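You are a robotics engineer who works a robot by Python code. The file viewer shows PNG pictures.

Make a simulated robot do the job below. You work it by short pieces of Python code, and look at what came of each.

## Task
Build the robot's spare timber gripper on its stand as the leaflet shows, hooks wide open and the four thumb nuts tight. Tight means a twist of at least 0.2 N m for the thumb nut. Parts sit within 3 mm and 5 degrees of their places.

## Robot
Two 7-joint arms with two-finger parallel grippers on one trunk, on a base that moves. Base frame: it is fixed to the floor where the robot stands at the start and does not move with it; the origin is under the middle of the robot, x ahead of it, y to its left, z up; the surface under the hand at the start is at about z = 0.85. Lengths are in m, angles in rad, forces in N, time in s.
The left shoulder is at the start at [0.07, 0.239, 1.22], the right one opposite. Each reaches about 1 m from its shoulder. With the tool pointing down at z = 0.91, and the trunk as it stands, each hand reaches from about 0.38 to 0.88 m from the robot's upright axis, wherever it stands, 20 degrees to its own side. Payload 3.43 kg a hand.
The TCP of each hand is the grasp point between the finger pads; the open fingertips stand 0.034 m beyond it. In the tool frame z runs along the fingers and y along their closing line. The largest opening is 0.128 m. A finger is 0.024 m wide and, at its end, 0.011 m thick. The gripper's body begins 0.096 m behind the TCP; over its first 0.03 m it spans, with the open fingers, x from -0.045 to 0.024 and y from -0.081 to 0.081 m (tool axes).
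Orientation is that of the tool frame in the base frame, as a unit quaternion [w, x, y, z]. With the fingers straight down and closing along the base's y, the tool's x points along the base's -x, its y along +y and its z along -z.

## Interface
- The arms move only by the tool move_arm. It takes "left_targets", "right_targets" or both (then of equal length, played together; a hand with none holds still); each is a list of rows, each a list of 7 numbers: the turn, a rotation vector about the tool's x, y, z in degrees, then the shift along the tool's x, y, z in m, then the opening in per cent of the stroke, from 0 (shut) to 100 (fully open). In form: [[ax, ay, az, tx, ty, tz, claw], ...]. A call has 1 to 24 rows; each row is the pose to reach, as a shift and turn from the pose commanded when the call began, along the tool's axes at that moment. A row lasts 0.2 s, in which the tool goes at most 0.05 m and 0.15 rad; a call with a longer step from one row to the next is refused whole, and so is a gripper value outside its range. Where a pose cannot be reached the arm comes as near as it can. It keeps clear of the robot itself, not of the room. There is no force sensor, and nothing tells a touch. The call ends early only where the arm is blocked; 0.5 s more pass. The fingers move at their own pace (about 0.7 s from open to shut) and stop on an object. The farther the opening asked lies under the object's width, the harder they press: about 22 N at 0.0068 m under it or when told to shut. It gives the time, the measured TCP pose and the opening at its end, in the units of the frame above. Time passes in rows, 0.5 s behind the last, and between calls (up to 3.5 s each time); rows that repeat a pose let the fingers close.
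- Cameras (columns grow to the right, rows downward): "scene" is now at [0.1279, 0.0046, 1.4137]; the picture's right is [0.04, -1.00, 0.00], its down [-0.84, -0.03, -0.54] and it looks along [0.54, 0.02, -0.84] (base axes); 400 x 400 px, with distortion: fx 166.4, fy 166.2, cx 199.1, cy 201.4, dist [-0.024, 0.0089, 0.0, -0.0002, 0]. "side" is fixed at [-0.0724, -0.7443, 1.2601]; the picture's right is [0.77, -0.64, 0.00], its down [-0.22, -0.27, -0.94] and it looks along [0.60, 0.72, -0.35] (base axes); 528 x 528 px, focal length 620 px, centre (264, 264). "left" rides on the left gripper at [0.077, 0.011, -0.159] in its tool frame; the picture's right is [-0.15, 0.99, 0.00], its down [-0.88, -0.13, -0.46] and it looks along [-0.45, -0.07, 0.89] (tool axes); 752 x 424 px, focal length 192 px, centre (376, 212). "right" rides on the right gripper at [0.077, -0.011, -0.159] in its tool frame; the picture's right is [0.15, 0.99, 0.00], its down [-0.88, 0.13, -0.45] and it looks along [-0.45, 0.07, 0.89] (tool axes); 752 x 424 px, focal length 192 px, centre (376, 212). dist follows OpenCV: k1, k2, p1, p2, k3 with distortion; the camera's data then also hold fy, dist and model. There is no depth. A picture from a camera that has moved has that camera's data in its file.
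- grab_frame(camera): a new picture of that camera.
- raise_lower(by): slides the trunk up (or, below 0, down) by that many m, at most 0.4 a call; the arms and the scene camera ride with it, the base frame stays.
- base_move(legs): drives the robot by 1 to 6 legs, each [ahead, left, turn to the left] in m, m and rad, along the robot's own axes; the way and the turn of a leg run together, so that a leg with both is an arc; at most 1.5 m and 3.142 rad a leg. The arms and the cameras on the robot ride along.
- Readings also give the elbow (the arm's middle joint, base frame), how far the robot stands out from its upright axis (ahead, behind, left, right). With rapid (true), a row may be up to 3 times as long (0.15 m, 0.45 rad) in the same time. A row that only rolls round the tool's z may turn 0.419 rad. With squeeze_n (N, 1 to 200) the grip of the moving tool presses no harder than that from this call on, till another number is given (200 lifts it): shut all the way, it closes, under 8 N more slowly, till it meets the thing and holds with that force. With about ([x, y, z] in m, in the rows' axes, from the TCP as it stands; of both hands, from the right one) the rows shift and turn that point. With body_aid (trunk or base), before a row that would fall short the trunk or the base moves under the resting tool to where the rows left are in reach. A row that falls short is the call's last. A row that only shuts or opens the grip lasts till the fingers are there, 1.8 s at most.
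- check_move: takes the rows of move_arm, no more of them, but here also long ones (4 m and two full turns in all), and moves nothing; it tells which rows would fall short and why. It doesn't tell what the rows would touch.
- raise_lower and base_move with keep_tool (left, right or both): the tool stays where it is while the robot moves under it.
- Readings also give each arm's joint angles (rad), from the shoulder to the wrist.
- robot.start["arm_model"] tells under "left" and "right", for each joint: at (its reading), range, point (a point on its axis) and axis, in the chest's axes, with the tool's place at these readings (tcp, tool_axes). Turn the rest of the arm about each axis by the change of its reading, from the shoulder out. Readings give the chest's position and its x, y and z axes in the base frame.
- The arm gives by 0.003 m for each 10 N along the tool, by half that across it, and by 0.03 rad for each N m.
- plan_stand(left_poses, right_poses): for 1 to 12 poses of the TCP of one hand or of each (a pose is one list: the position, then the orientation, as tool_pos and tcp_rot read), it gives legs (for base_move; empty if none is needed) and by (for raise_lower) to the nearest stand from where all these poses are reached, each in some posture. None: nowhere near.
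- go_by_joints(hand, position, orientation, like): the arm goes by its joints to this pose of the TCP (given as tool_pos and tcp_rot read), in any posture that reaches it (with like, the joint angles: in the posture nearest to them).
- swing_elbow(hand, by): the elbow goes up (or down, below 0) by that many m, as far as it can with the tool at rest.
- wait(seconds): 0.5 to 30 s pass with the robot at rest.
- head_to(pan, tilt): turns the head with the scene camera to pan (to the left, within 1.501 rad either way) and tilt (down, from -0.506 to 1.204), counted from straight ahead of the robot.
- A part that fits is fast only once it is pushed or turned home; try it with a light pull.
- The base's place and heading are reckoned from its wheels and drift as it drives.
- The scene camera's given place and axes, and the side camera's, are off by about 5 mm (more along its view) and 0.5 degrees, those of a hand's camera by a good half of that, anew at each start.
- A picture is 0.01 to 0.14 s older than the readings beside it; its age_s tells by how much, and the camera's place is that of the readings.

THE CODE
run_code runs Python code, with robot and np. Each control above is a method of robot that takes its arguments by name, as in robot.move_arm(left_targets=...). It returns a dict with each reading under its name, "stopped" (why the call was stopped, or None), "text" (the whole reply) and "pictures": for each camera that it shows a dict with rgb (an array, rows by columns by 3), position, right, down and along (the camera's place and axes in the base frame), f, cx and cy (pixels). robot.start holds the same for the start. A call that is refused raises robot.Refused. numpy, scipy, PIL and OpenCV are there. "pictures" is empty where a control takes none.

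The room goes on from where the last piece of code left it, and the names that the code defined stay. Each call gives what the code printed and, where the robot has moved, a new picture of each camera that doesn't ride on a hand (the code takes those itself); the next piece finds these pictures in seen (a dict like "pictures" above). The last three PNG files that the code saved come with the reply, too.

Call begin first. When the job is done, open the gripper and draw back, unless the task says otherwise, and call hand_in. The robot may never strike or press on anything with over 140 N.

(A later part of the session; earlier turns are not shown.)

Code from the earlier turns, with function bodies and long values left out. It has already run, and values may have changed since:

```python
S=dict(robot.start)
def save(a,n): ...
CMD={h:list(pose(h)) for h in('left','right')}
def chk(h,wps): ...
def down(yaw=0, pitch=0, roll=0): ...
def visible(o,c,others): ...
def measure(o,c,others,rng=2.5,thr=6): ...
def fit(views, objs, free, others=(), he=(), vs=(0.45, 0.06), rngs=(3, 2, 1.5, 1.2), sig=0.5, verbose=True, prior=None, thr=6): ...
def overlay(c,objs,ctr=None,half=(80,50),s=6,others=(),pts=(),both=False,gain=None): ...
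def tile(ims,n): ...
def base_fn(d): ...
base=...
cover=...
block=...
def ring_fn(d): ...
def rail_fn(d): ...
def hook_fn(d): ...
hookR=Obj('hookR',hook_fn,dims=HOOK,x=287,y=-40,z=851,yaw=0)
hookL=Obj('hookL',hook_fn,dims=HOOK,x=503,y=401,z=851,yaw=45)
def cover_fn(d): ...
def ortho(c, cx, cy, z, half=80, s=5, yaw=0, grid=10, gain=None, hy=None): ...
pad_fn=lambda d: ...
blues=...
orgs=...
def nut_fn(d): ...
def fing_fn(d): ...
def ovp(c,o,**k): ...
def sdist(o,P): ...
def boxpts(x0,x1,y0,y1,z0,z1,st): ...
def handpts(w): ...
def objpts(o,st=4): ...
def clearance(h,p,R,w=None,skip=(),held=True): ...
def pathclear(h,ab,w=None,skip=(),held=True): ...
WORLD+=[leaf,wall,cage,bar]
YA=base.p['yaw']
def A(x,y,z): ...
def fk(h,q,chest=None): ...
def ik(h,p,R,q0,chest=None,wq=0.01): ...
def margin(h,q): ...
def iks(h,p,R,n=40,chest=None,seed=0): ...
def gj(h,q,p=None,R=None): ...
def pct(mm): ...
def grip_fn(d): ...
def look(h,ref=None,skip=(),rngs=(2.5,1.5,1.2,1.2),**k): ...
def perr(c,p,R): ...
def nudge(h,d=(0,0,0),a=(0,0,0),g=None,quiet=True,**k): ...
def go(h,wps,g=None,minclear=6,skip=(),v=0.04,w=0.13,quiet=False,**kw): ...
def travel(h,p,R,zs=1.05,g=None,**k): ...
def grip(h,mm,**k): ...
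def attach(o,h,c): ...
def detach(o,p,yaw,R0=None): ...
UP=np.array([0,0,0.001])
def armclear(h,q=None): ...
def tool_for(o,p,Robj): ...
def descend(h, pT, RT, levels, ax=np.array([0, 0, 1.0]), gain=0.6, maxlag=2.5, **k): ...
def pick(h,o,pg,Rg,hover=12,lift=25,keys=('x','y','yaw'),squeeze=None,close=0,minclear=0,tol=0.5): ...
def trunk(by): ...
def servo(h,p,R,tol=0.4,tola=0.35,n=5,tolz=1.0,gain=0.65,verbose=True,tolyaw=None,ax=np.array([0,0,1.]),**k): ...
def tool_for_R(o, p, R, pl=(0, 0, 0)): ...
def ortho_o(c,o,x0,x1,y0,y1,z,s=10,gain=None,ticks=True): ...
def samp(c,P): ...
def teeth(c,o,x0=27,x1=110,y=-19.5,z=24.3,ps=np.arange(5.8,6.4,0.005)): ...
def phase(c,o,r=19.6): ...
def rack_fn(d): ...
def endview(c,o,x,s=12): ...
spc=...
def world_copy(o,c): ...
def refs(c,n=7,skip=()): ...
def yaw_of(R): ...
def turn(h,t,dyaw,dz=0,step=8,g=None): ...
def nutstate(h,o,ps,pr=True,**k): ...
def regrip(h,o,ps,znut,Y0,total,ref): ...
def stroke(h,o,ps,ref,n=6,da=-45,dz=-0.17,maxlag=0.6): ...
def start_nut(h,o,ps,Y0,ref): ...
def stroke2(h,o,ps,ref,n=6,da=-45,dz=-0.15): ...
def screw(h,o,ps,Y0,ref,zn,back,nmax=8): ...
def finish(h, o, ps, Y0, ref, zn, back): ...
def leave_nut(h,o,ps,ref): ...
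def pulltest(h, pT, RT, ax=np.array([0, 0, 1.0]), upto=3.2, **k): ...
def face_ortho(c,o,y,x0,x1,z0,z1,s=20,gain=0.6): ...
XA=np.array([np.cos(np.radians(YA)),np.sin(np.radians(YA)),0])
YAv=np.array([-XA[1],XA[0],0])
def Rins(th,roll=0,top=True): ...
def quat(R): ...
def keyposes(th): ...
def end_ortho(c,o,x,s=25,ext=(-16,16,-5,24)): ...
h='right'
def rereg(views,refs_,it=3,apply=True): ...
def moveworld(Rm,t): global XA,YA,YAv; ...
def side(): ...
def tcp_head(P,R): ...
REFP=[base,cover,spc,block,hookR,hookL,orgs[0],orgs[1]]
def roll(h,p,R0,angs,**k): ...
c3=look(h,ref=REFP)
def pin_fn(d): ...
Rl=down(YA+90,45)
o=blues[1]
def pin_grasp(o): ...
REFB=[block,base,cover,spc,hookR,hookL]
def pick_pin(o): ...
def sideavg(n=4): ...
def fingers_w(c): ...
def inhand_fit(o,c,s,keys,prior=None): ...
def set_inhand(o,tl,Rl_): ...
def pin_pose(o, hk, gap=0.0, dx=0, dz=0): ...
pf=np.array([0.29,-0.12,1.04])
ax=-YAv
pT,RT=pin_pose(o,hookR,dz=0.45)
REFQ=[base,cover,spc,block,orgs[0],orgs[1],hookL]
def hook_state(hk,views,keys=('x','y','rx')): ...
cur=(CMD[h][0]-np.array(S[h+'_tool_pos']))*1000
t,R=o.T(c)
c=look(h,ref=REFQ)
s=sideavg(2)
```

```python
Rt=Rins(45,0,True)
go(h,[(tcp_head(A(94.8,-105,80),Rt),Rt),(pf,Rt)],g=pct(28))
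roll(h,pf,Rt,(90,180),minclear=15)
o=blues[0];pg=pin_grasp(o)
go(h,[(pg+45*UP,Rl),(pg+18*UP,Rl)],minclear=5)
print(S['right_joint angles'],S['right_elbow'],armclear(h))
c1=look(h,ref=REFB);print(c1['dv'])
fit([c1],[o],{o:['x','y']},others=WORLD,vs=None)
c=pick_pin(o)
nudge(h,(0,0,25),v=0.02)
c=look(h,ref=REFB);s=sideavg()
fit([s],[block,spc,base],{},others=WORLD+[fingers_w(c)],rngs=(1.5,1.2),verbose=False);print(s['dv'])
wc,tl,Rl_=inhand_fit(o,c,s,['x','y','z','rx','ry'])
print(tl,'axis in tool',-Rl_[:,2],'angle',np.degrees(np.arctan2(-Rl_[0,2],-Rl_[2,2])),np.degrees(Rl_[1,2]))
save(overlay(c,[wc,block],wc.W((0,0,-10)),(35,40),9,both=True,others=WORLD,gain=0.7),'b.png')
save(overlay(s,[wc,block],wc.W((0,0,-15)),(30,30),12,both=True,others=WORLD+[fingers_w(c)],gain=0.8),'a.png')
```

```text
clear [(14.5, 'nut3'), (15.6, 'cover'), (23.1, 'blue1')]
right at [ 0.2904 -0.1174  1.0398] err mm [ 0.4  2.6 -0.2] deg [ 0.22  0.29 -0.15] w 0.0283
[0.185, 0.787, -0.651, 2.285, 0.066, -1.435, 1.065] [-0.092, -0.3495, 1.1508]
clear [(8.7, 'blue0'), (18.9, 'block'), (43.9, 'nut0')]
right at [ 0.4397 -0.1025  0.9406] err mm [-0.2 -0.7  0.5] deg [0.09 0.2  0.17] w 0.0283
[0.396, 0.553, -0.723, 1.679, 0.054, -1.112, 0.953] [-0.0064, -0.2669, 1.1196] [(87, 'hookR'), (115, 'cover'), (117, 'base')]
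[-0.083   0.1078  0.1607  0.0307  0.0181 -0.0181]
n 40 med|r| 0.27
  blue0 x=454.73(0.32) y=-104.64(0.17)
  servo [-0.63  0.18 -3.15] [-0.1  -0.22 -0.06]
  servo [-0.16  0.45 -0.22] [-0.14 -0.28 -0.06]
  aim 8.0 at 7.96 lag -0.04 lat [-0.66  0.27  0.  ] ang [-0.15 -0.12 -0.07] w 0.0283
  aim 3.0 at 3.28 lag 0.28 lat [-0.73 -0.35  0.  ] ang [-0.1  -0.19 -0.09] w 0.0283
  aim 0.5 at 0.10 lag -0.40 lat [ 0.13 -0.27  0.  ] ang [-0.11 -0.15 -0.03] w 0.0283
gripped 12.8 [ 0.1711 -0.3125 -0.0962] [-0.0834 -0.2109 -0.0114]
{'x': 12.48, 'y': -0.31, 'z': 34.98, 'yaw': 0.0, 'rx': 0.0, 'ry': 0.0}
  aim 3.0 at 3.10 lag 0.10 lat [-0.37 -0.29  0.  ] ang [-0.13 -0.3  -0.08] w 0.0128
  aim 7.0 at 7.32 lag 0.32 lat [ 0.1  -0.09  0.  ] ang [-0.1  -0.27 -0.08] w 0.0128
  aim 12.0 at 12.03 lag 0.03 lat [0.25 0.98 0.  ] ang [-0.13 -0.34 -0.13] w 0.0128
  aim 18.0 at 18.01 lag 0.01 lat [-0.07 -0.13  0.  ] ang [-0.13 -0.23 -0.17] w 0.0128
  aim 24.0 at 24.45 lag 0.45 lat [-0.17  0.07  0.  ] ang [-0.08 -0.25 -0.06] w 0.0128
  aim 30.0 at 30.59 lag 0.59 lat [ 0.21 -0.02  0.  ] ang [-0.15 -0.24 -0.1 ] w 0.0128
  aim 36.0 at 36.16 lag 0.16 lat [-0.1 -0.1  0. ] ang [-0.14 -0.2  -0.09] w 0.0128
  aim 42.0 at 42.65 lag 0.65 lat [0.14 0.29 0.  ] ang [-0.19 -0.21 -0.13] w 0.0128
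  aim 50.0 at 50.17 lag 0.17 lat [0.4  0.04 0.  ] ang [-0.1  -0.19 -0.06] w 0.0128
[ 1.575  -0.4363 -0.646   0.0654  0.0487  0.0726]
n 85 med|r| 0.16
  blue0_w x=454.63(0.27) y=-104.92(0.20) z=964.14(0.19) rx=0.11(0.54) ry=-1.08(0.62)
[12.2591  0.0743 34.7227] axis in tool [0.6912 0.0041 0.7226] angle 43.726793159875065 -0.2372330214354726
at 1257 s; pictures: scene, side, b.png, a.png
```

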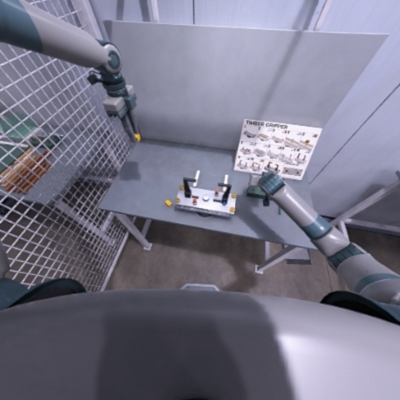

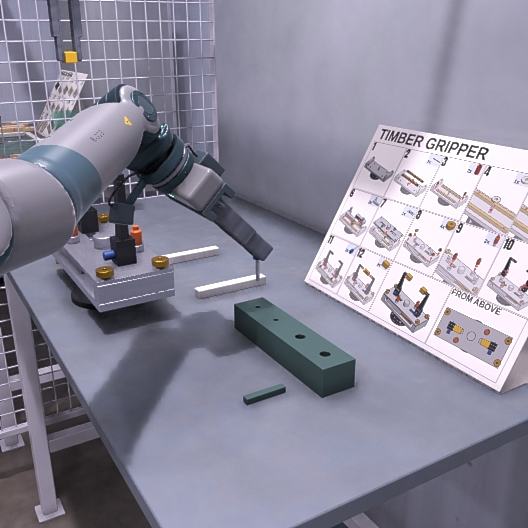

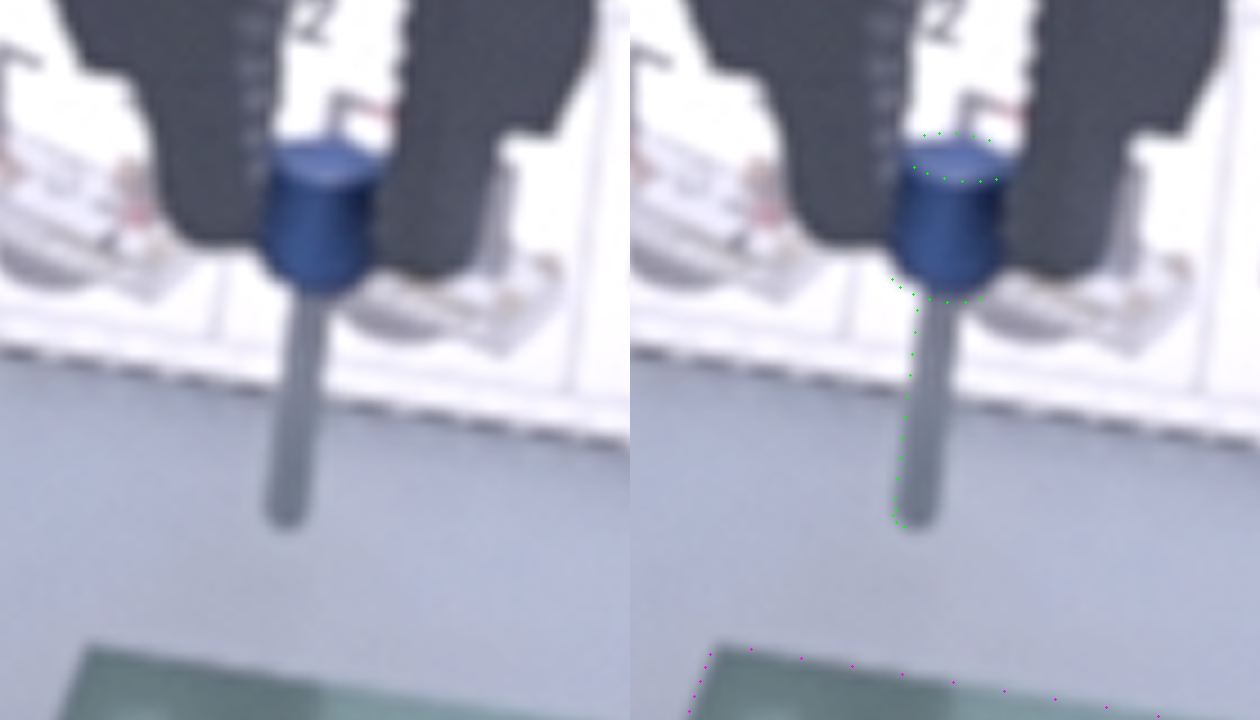

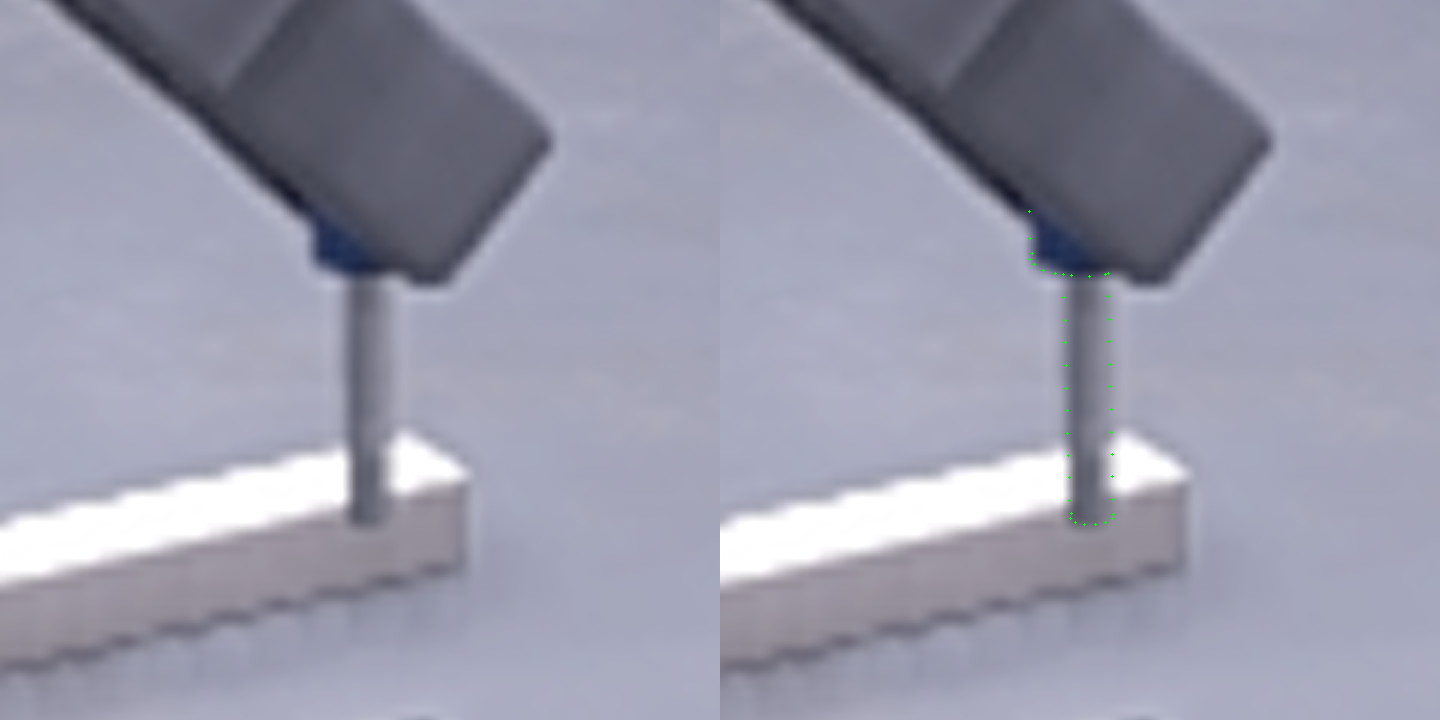

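```python
set_inhand(o,tl,Rl_)
nudge(h,(0,-10,28),v=0.02)
c=look(h,ref=REFB);s=sideavg()
fit([s],[block,spc,base],{},others=WORLD+[fingers_w(c)],rngs=(1.5,1.2),verbose=False)
wc,tl,Rl_=inhand_fit(o,c,s,['x','y','z','rx','ry'])
print(tl,'axis in tool',-Rl_[:,2],'angle',np.degrees(np.arctan2(-Rl_[0,2],-Rl_[2,2])),np.degrees(Rl_[1,2]))
set_inhand(o,tl,Rl_)
go(h,[(np.r_[CMD[h][0][:2],1.03],Rl),(pf,Rl)])
roll(h,pf,Rl,(-90,-180),minclear=15)
pT,RT=pin_pose(o,hookL,dz=0.3)
go(h,[(pT+0.19*XA-0.095*YAv+35*UP,RT),(pT-0.095*YAv+35*UP,RT),(pT-0.06*YAv+3*UP,RT),(pT-0.043*YAv,RT)])
print(S['right_joint angles'],S['right_elbow'],armclear(h))
c=look(h,ref=REFP);print(c['dv'],perr(c,pT-0.043*YAv,RT))
s=sideavg()
print(base.L(hookL.W((0,0,0))));fit([c,c3],[hookL]+REFP,{hookL:['x','y','yaw']},others=WORLD);print(base.L(hookL.W((0,0,0))))
save(overlay(c,[o,hookL,cover],A(-94.8,-30,51),(40,40),9,both=True,others=WORLD,gain=0.7),'b.png')
save(overlay(s,[world_copy(o,c),hookL,cover],A(-94.8,-30,51),(35,25),12,both=True,others=WORLD+[fingers_w(c)],gain=0.8),'a.png')
```

```text
n 87 med|r| 0.17
  blue0_w x=454.82(0.26) y=-114.65(0.18) z=990.49(0.19) rx=0.05(0.51) ry=0.21(0.62)
[12.3288  0.078  34.6468] axis in tool [0.694  0.0044 0.72  ] angle 43.94546181288014 -0.2505760848374057
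clear [(72.2, 'hookR'), (72.3, 'block'), (110.8, 'table')]
right at [ 0.2887 -0.1205  1.0411] err mm [-1.3 -0.5  1.1] deg [0.13 0.19 0.07] w 0.0128
[0.908, 1.009, -1.607, 2.286, 0.103, -1.389, -1.47] [0.0236, -0.4028, 1.2955]
clear [(10.7, 'hookL'), (12.0, 'cover'), (17.3, 'rackA')]
right at [0.277  0.2732 0.9699] err mm [-0.6  0.1  1.1] deg [ 0.01  0.02 -0.01] w 0.0128
[0.757, 0.026, -1.62, 1.709, -0.042, -1.794, -1.419] [0.1182, -0.0391, 1.1408] [(157, 'hookR'), (167, 'hookL'), (178, 'cover')]
[ 0.6301  0.2272 -0.5332 -0.0008  0.0172  0.035 ] (array([-0.0369, -0.2657,  0.3196]), array([-0.0347, -0.1085, -0.0764]))
[-94.1477   0.254   35.8005]
n 2158 med|r| 0.22
  hookL x=367.88(0.12) y=258.49(0.06) yaw=-98.76(0.18)
[-94.2869   0.1834  35.8005]
at 1271 s; pictures: scene, side, b.png, a.png
```

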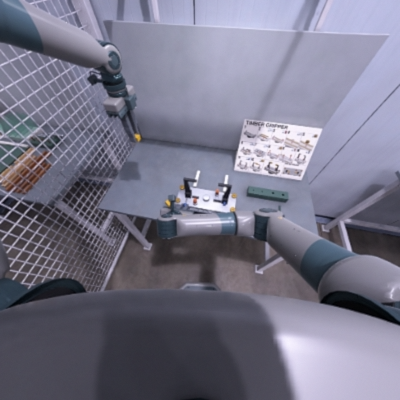

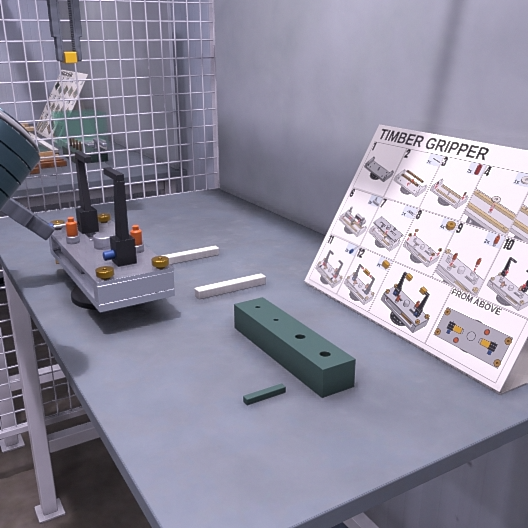

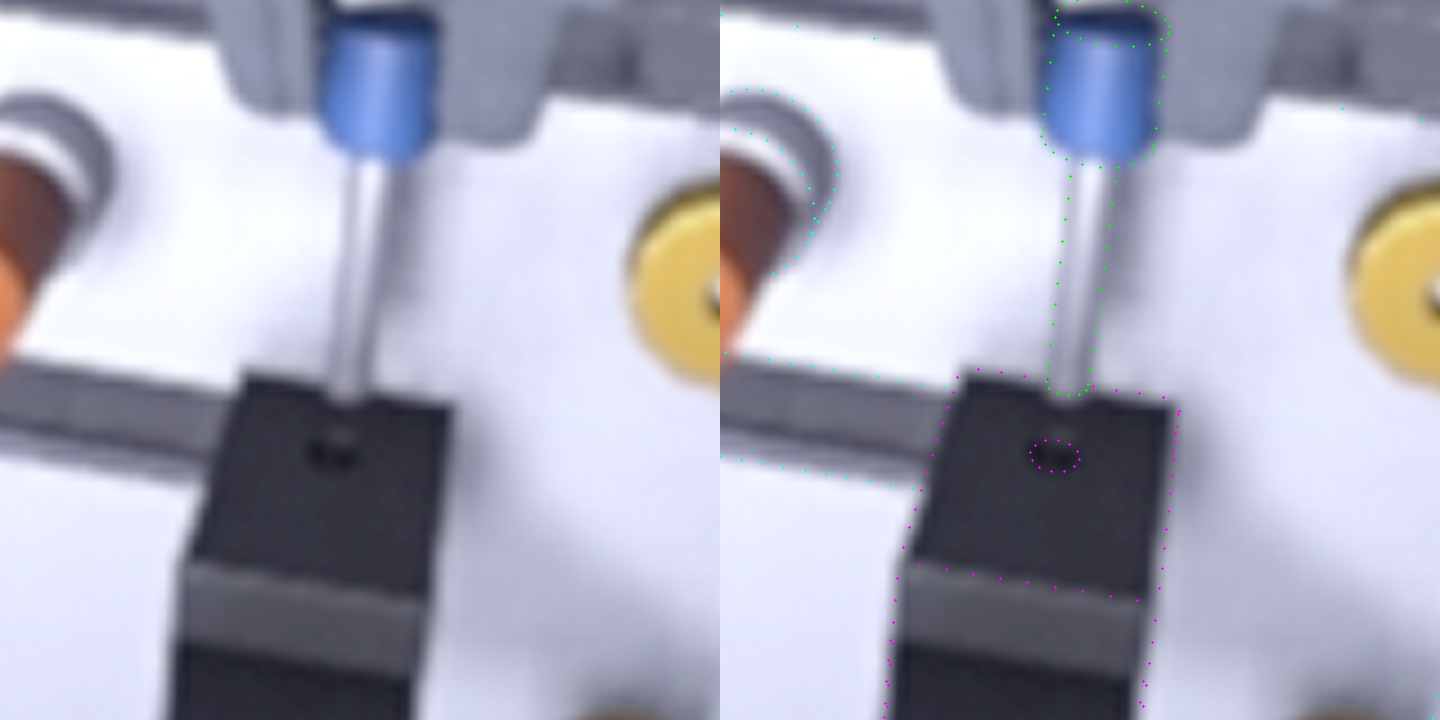

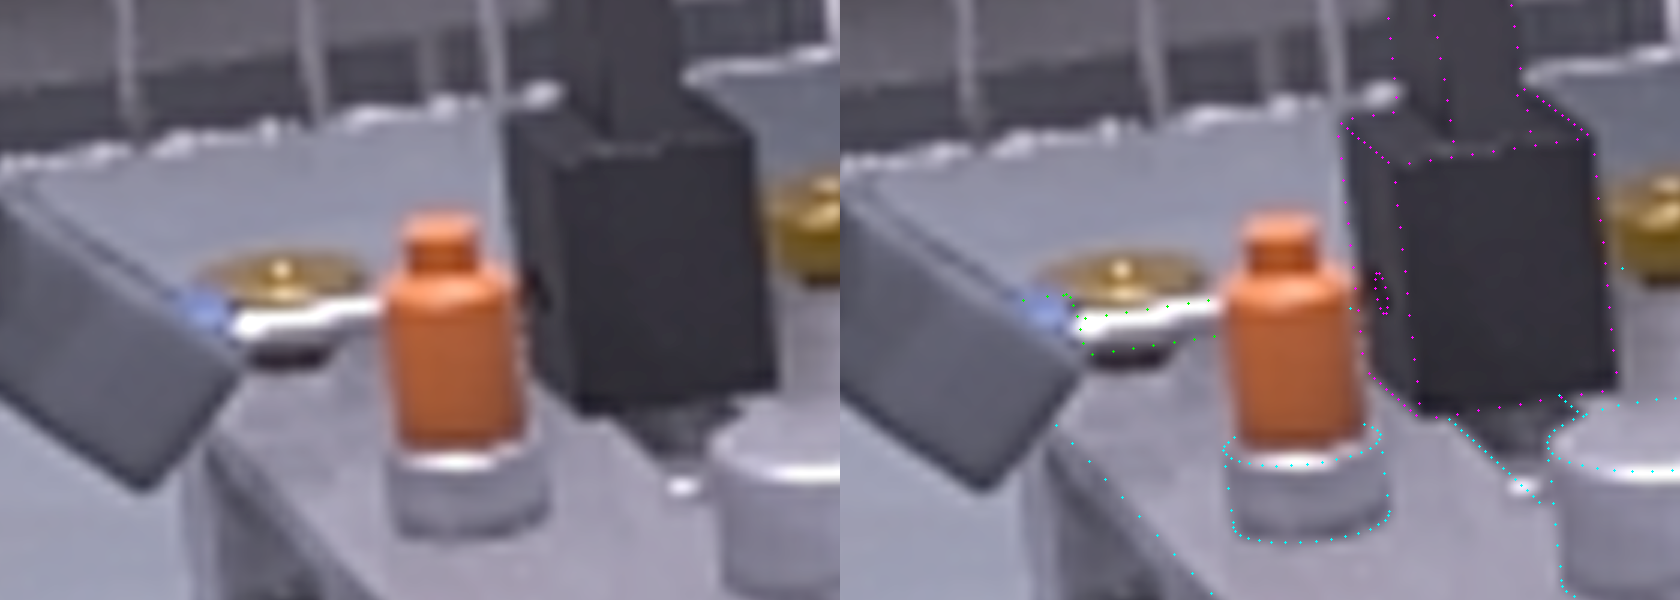

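```python
REFQ=[base,cover,spc,block,orgs[0],orgs[1],hookR]
pT,RT=pin_pose(o,hookL,dz=0.25,dx=-0.15);ax=-YAv
c=servo(h,pT+0.037*ax,RT,tol=0.35,n=4,ax=ax,ref=REFP)
c,lag=descend(h,pT,RT,[35,33,31.5,30,28,26,24],ax=ax,ref=REFQ,maxlag=2.0)
s=sideavg(2)
save(overlay(c,[o,hookL,cover],A(-94.8,-25,51),(40,40),9,both=True,others=WORLD,gain=0.7),'b.png')
save(overlay(s,[world_copy(o,c),hookL,cover],A(-94.8,-30,51),(35,25),12,both=True,others=WORLD+[fingers_w(c)],gain=0.8),'a.png')
```

```text
servo [ 5.87 -0.98  0.25] [-0.03 -0.11 -0.08]
  servo [1.07 0.22 0.56] [-0.04 -0.11 -0.06]
  servo [-0.21  0.27  0.55] [-0.04 -0.09 -0.07]
  servo [-0.08 -0.77 -1.46] [-0.12 -0.18 -0.1 ]
  servo [0.28 0.32 0.48] [-0.05 -0.08 -0.07]
  aim 35.0 at 35.30 lag 0.30 lat [0.03 0.17 0.2 ] ang [-0.01 -0.13 -0.05] w 0.0128
  aim 33.0 at 33.24 lag 0.24 lat [-0.01 -0.06  0.18] ang [-0.02 -0.04 -0.06] w 0.0128
  aim 31.5 at 32.21 lag 0.71 lat [-0.05 -0.29  0.26] ang [-0.01 -0.08 -0.05] w 0.0128
  aim 30.0 at 29.90 lag -0.10 lat [0.07 0.43 0.35] ang [-0.05 -0.18 -0.07] w 0.0128
  aim 28.0 at 29.01 lag 1.01 lat [ 0.03  0.21 -0.27] ang [-0.03 -0.25 -0.05] w 0.0128
  aim 26.0 at 26.35 lag 0.35 lat [0.03 0.17 0.45] ang [-0.01 -0.16 -0.02] w 0.0128
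  aim 24.0 at 24.79 lag 0.79 lat [-0.03 -0.18  0.04] ang [-0.   -0.31 -0.01] w 0.0128
at 1277 s; pictures: scene, side, b.png, a.png
```

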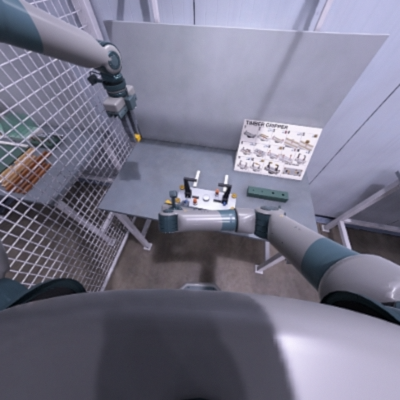

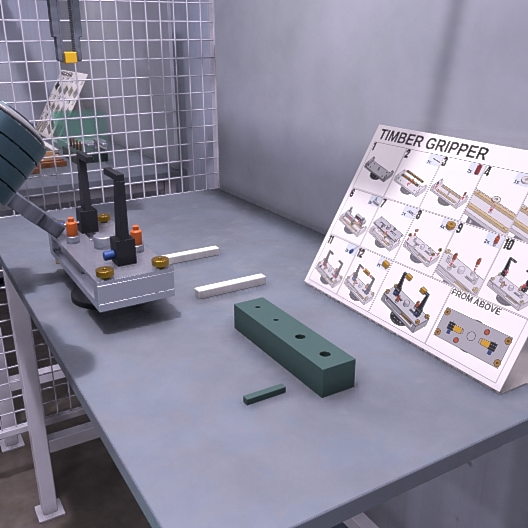

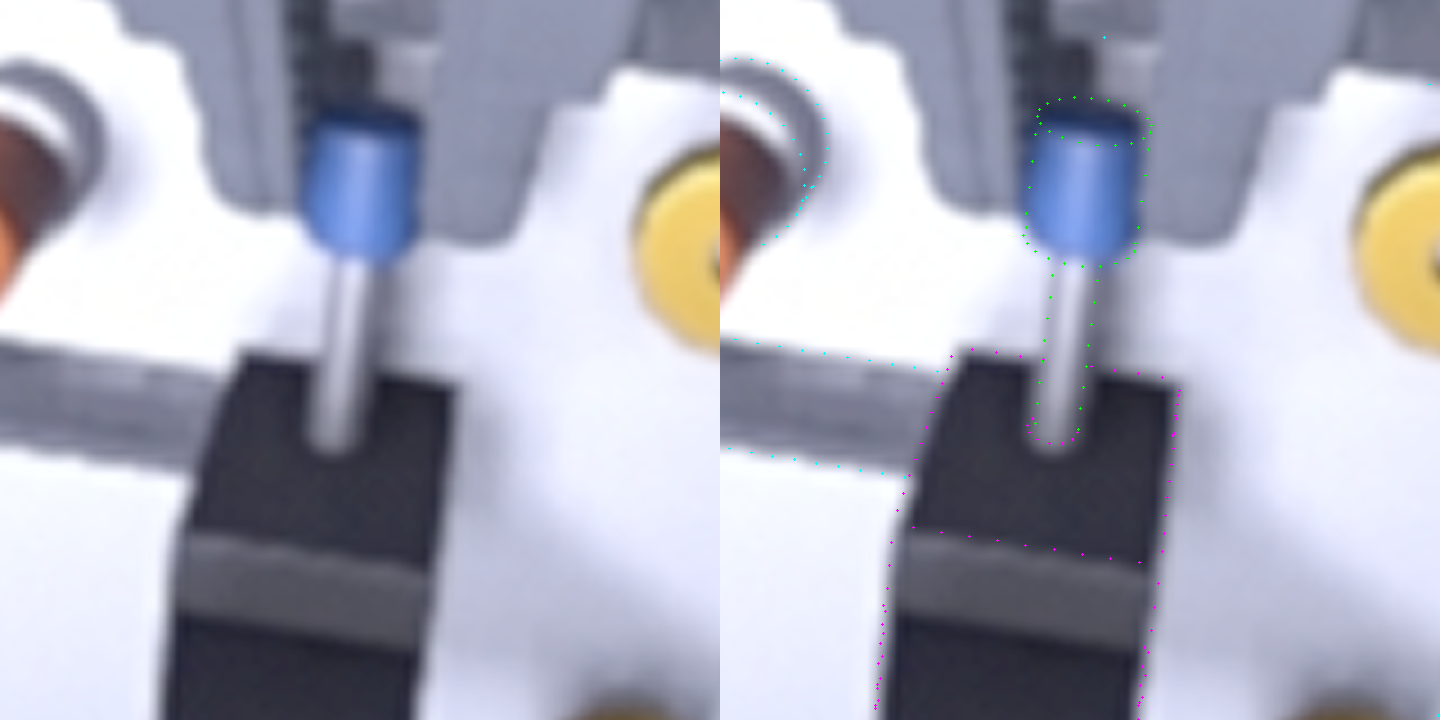

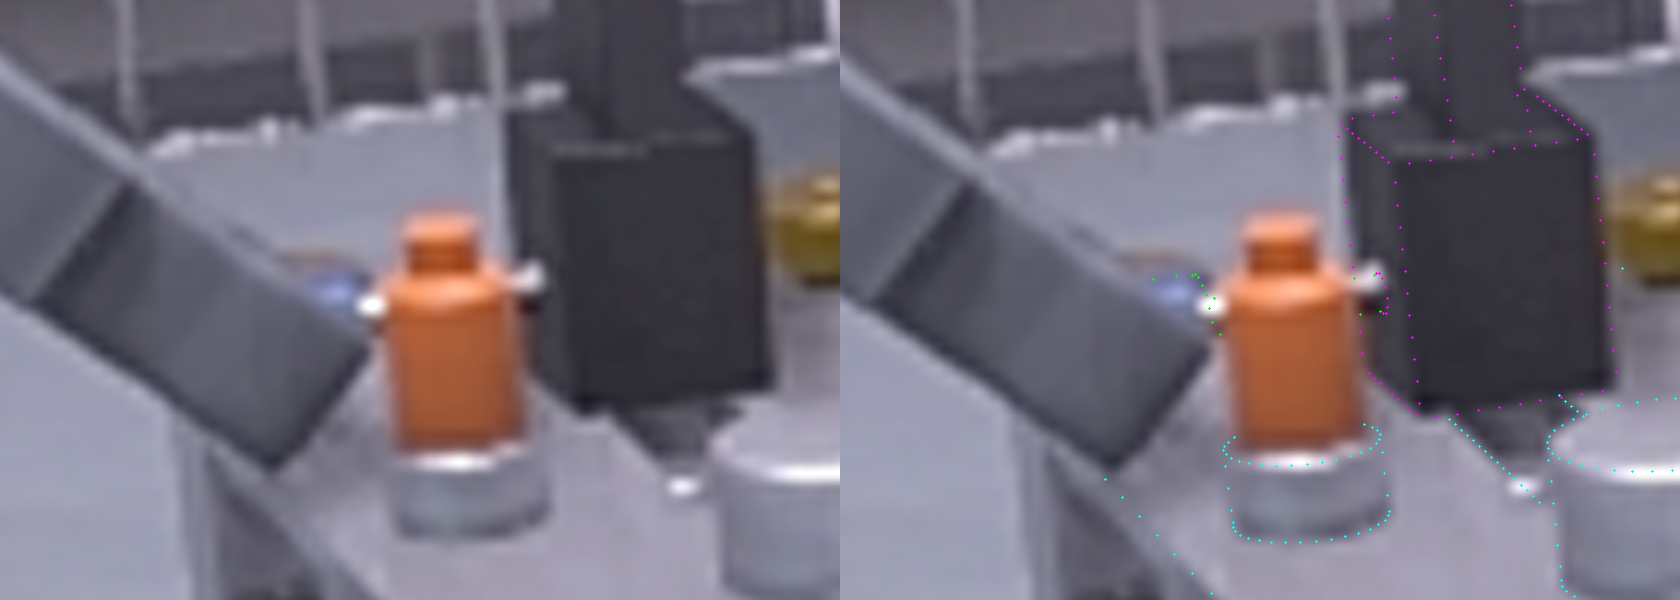

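```python
pT,RT=pin_pose(o,hookL,dz=-0.05,dx=-0.25)
c,lag=descend(h,pT,RT,[22,20,17,14,11,8,5,2.5,0.5],ax=ax,ref=REFQ,maxlag=2.6)
print(hook_state(hookL,[c]))
if lag<2.6:
    c,lag=descend(h,pT,RT,[-1,-2.5,-4,-5.2],ax=ax,ref=REFQ,maxlag=3.2,gain=0.3)
    print(hook_state(hookL,[c]))
s=sideavg(2)
save(overlay(c,[o,hookL,cover],A(-94.8,-25,51),(40,40),9,both=True,others=WORLD,gain=0.7),'b.png')
save(overlay(s,[world_copy(o,c),hookL,cover],A(-94.8,-10,80),(40,50),9,both=True,others=WORLD+[fingers_w(c)],gain=0.8),'a.png')
```

```text
aim 22.0 at 21.31 lag -0.69 lat [-0.02 -0.13  0.11] ang [-0.03 -0.15  0.11] w 0.0128
  aim 20.0 at 19.43 lag -0.57 lat [-0.01 -0.04 -0.25] ang [-0.02 -0.34  0.07] w 0.0128
  aim 17.0 at 16.37 lag -0.63 lat [-0.01 -0.07 -0.32] ang [-0.02 -0.43  0.13] w 0.0128
  aim 14.0 at 13.16 lag -0.84 lat [ 0.03  0.15 -0.06] ang [-0.05 -0.22 -0.06] w 0.0128
  aim 11.0 at 9.69 lag -1.31 lat [-0.01 -0.08 -0.2 ] ang [-0.01 -0.22  0.09] w 0.0128
  aim 8.0 at 6.31 lag -1.69 lat [0.04 0.22 0.21] ang [-0.04 -0.15 -0.11] w 0.0128
  aim 5.0 at 4.21 lag -0.79 lat [0.04 0.21 0.46] ang [ 0.01 -0.1  -0.01] w 0.0128
  aim 2.5 at 1.18 lag -1.32 lat [-0.   -0.   -0.52] ang [-0.01 -0.3   0.02] w 0.0128
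  aim 0.5 at -1.19 lag -1.69 lat [0.06 0.36 0.19] ang [-0.01 -0.15 -0.11] w 0.0128
(array([-94.74,   0.4 ,  50.8 ]), array([-94.74,   0.49, 167.8 ]))
  aim -1.0 at -1.29 lag -0.29 lat [0.07 0.44 0.19] ang [-0.01 -0.14 -0.11] w 0.0128
  aim -2.5 at -1.39 lag 1.11 lat [0.08 0.51 0.22] ang [-0.01 -0.15 -0.1 ] w 0.0128
  aim -4.0 at -1.44 lag 2.56 lat [0.08 0.49 0.19] ang [ 0.   -0.2  -0.06] w 0.0128
  aim -5.2 at -1.80 lag 3.40 lat [0.06 0.39 0.08] ang [-0.   -0.27  0.01] w 0.0128
  lagging
(array([-94.67,   1.01,  50.8 ]), array([-94.67,   1.15, 167.8 ]))
at 1284 s; pictures: scene, side, b.png, a.png
```

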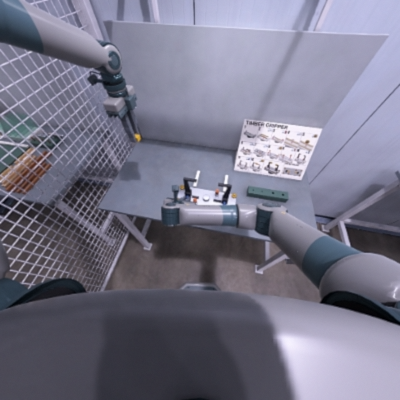

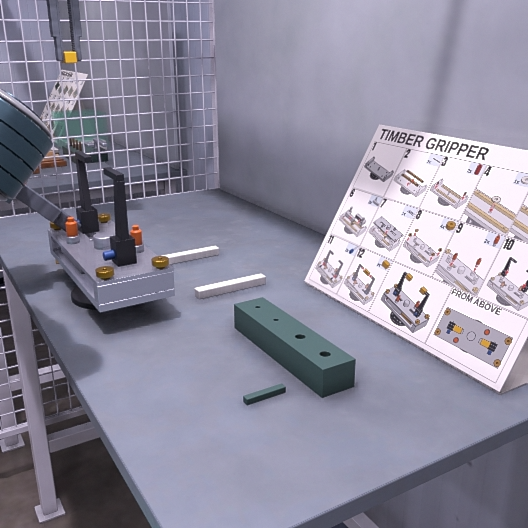

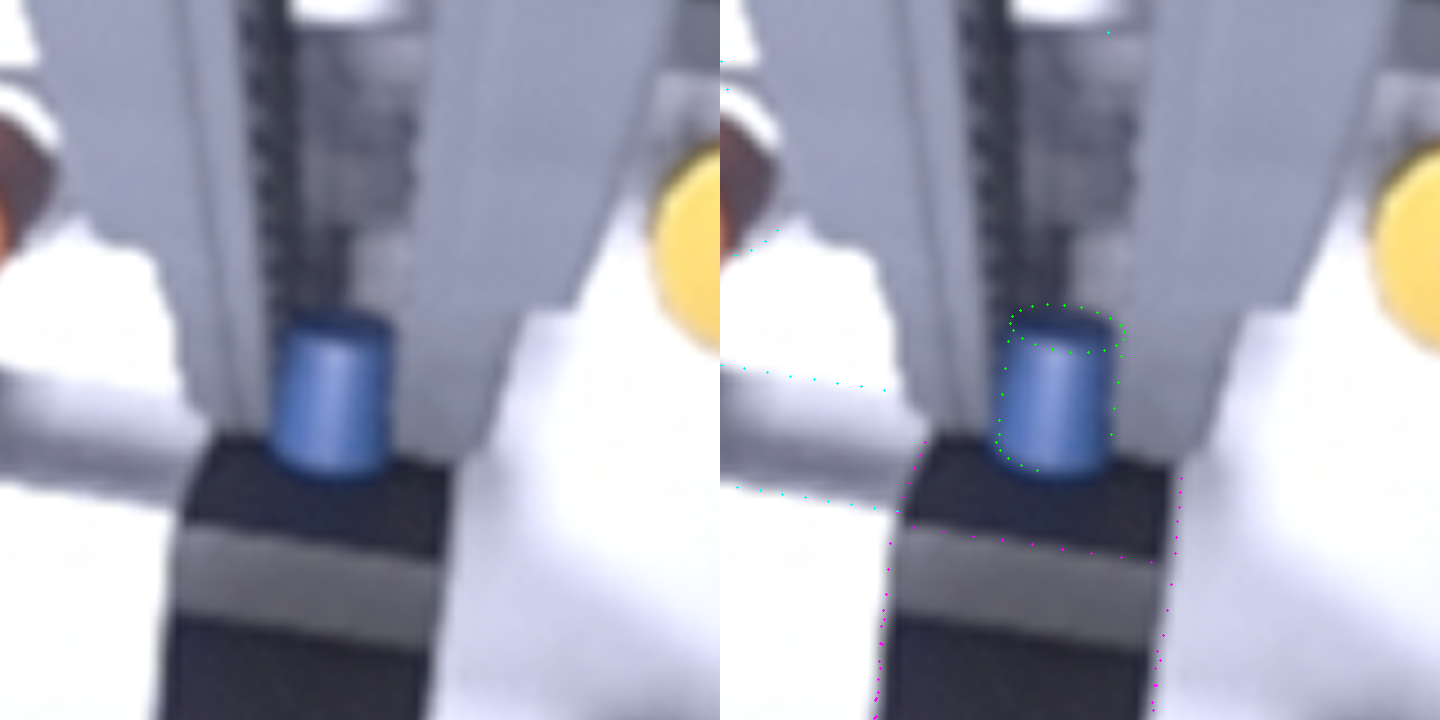

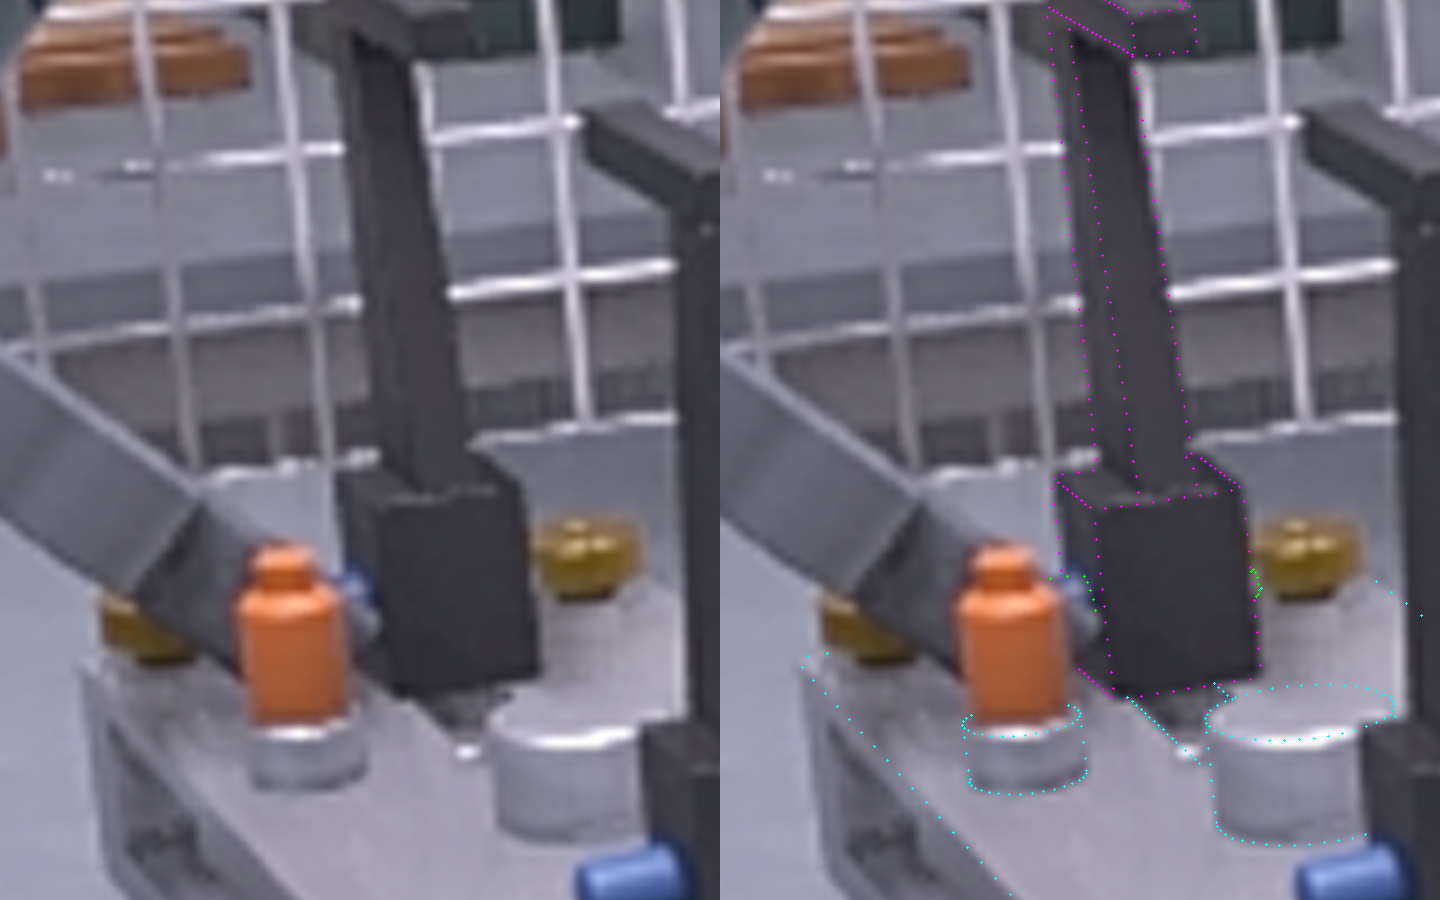

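```python
cur=(CMD[h][0]-np.array(S[h+'_tool_pos']))*1000;print(cur)
nudge(h,-cur*0.85,v=0.006)
c=look(h,ref=REFQ);print(perr(c,pT,RT),hook_state(hookL,[c]))
t,R=o.T(c)
grip(h,24)
detach(o,t,0,R0=R)
nudge(h,-28*YAv+np.array([0,0,8]),v=0.01)
c=look(h,ref=REFQ);s=sideavg(2)
print(hook_state(hookL,[c,s]))
fit([c],[o],{o:['x','y']},others=WORLD,vs=None);print(base.L(o.W((0,0,0))),hookL.L(o.W((0,0,0))))
save(overlay(c,[o,hookL,cover],A(-94.8,-25,51),(40,30),9,both=True,others=WORLD,gain=0.7),'b.png')
go(h,[(tcp_head(A(-94.8,-110,85),Rt),Rt),(tcp_head(A(0,-110,85),Rt),Rt)],g=pct(60))
c=look(h,ref=REFQ)
save(overlay(c,[hookL,hookR]+blues,A(0,-10,70),(150,90),5,others=WORLD,gain=0.8),'a.png')
```

```text
[3.5712 0.8537 0.8842]
(array([-1.6777,  0.6743, -0.011 ]), array([-0.0587, -0.301 , -0.0288])) (array([-94.67,   1.02,  50.8 ]), array([-94.67,   1.14, 167.8 ]))
(array([-94.56,   1.28,  50.8 ]), array([-94.56,   1.23, 167.8 ]))
n 38 med|r| 0.34
  blue0 x=354.08(0.20) y=260.14(0.17)
[-93.6808 -13.7034  50.9825] [  0.7354 -14.9876  15.1882]
Traceback (most recent call last):
  File "code158", line 12, in <module>
    go(h,[(tcp_head(A(-94.8,-110,85),Rt),Rt),(tcp_head(A(0,-110,85),Rt),Rt)],g=pct(60))
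    ~~^^^^^^^^^^^^^^^^^^^^^^^^^^^^^^^^^^^^^^^^^^^^^^^^^^^^^^^^^^^^^^^^^^^^^^^^^^^^^^^^^
RuntimeError: too close [(5.0, 'org1'), (10.5, 'nut2'), (16.0, 'cover')]
at 1286 s; pictures: scene, side, b.png
```

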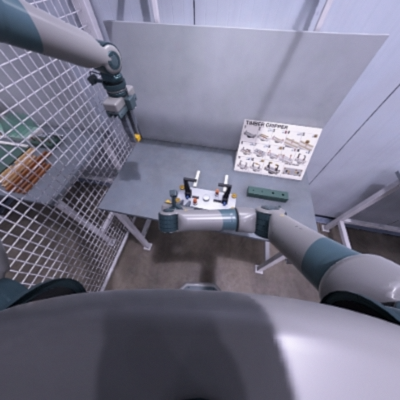

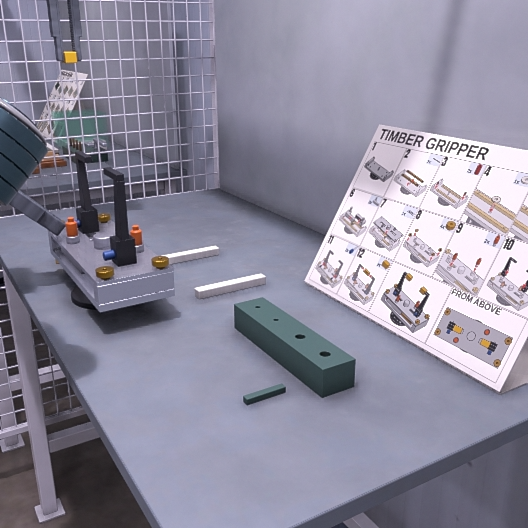

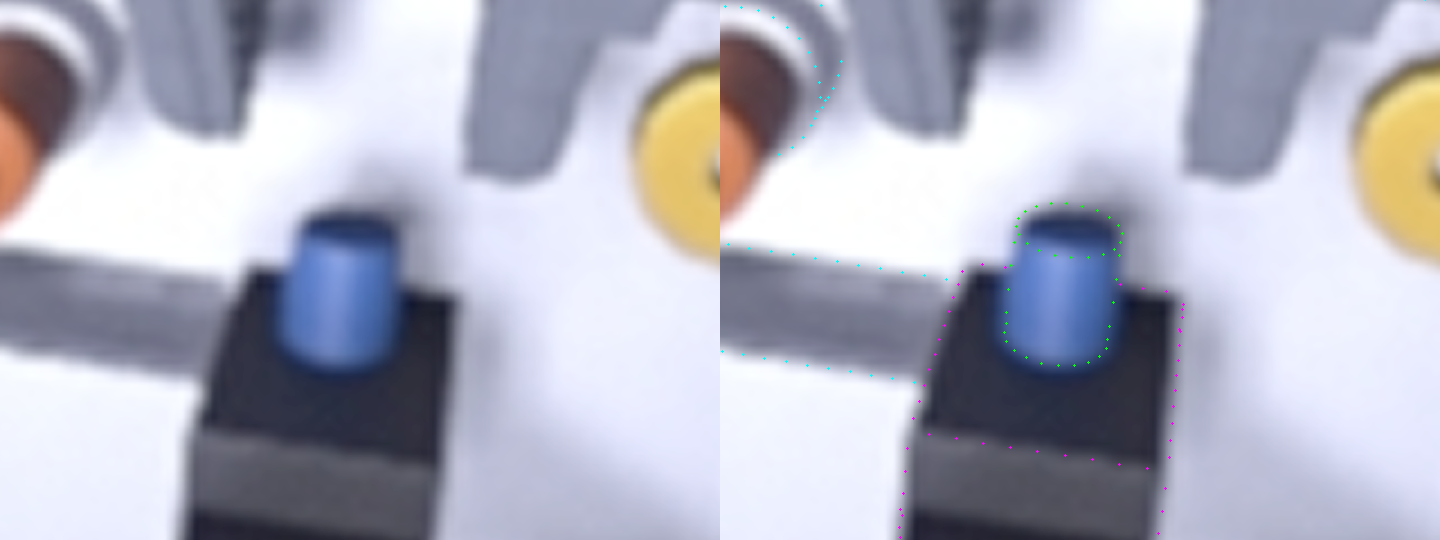

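```python
go(h,[(tcp_head(A(-94.8,-110,85),Rt),Rt),(tcp_head(A(40,-130,110),Rt),Rt)])
pr=CMD[h][0].copy()
go(h,[(pr,Rt)],g=pct(110),quiet=True)
roll(h,pr,Rt,(90,180),minclear=15)
Rv=down(YA+90,58)
print(chk(h,[(A(40,-90,170),Rv),(A(60,-60,170),Rv),(A(-60,-60,170),Rv)])['text'])
go(h,[(A(40,-90,170),Rv),(A(55,-58,172),Rv)])
REFT=[base,cover,spc,block,orgs[0],orgs[1],hookR,hookL]
f1=look(h,ref=REFT)
go(h,[(A(-55,-58,172),Rv)])
f2=look(h,ref=REFT)
print(f1['dv'],f2['dv'],base.L(f1['position']))
save(np.vstack([overlay(c,[k],k.W((15,0,128)),(45,22),9,both=True,others=WORLD,gain=0.7) for c,k in ((f1,hookR),(f2,hookL))]),'b.png')
save(overlay(f2,[hookL,hookR],None,None,2,others=WORLD),'a.png')
```

```text
clear [(16.6, 'org1'), (16.9, 'cover'), (18.3, 'nut2')]
right at [0.1998 0.1507 1.0314] err mm [1.  0.5 0.2] deg [-0.03  0.05  0.12] w 0.0234
[-0.154, -0.124, -0.71, 2.232, -0.723, -1.539, 0.572] [-0.2146, 0.0183, 1.0312]
every row is in reach
clear [(18.6, 'hookR'), (43.3, 'hookL'), (72.8, 'org1')]
right at [0.2883 0.1206 1.0718] err mm [ 2.  -0.  -2.3] deg [ 0.16  0.12 -0.17] w 0.1100
clear [(18.3, 'hookL'), (18.6, 'hookR'), (69.0, 'org1')]
right at [0.3047 0.2312 1.0757] err mm [0.6 2.  1.6] deg [ 0.07 -0.07  0.2 ] w 0.1100
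[ 0.244   0.2223  0.0193  0.0918  0.061  -0.0235] [ 0.2025  0.0657 -0.1483 -0.0388  0.0084 -0.0219] [  64.0995 -229.0638  188.1583]
at 1298 s; pictures: scene, side, b.png, a.png
```

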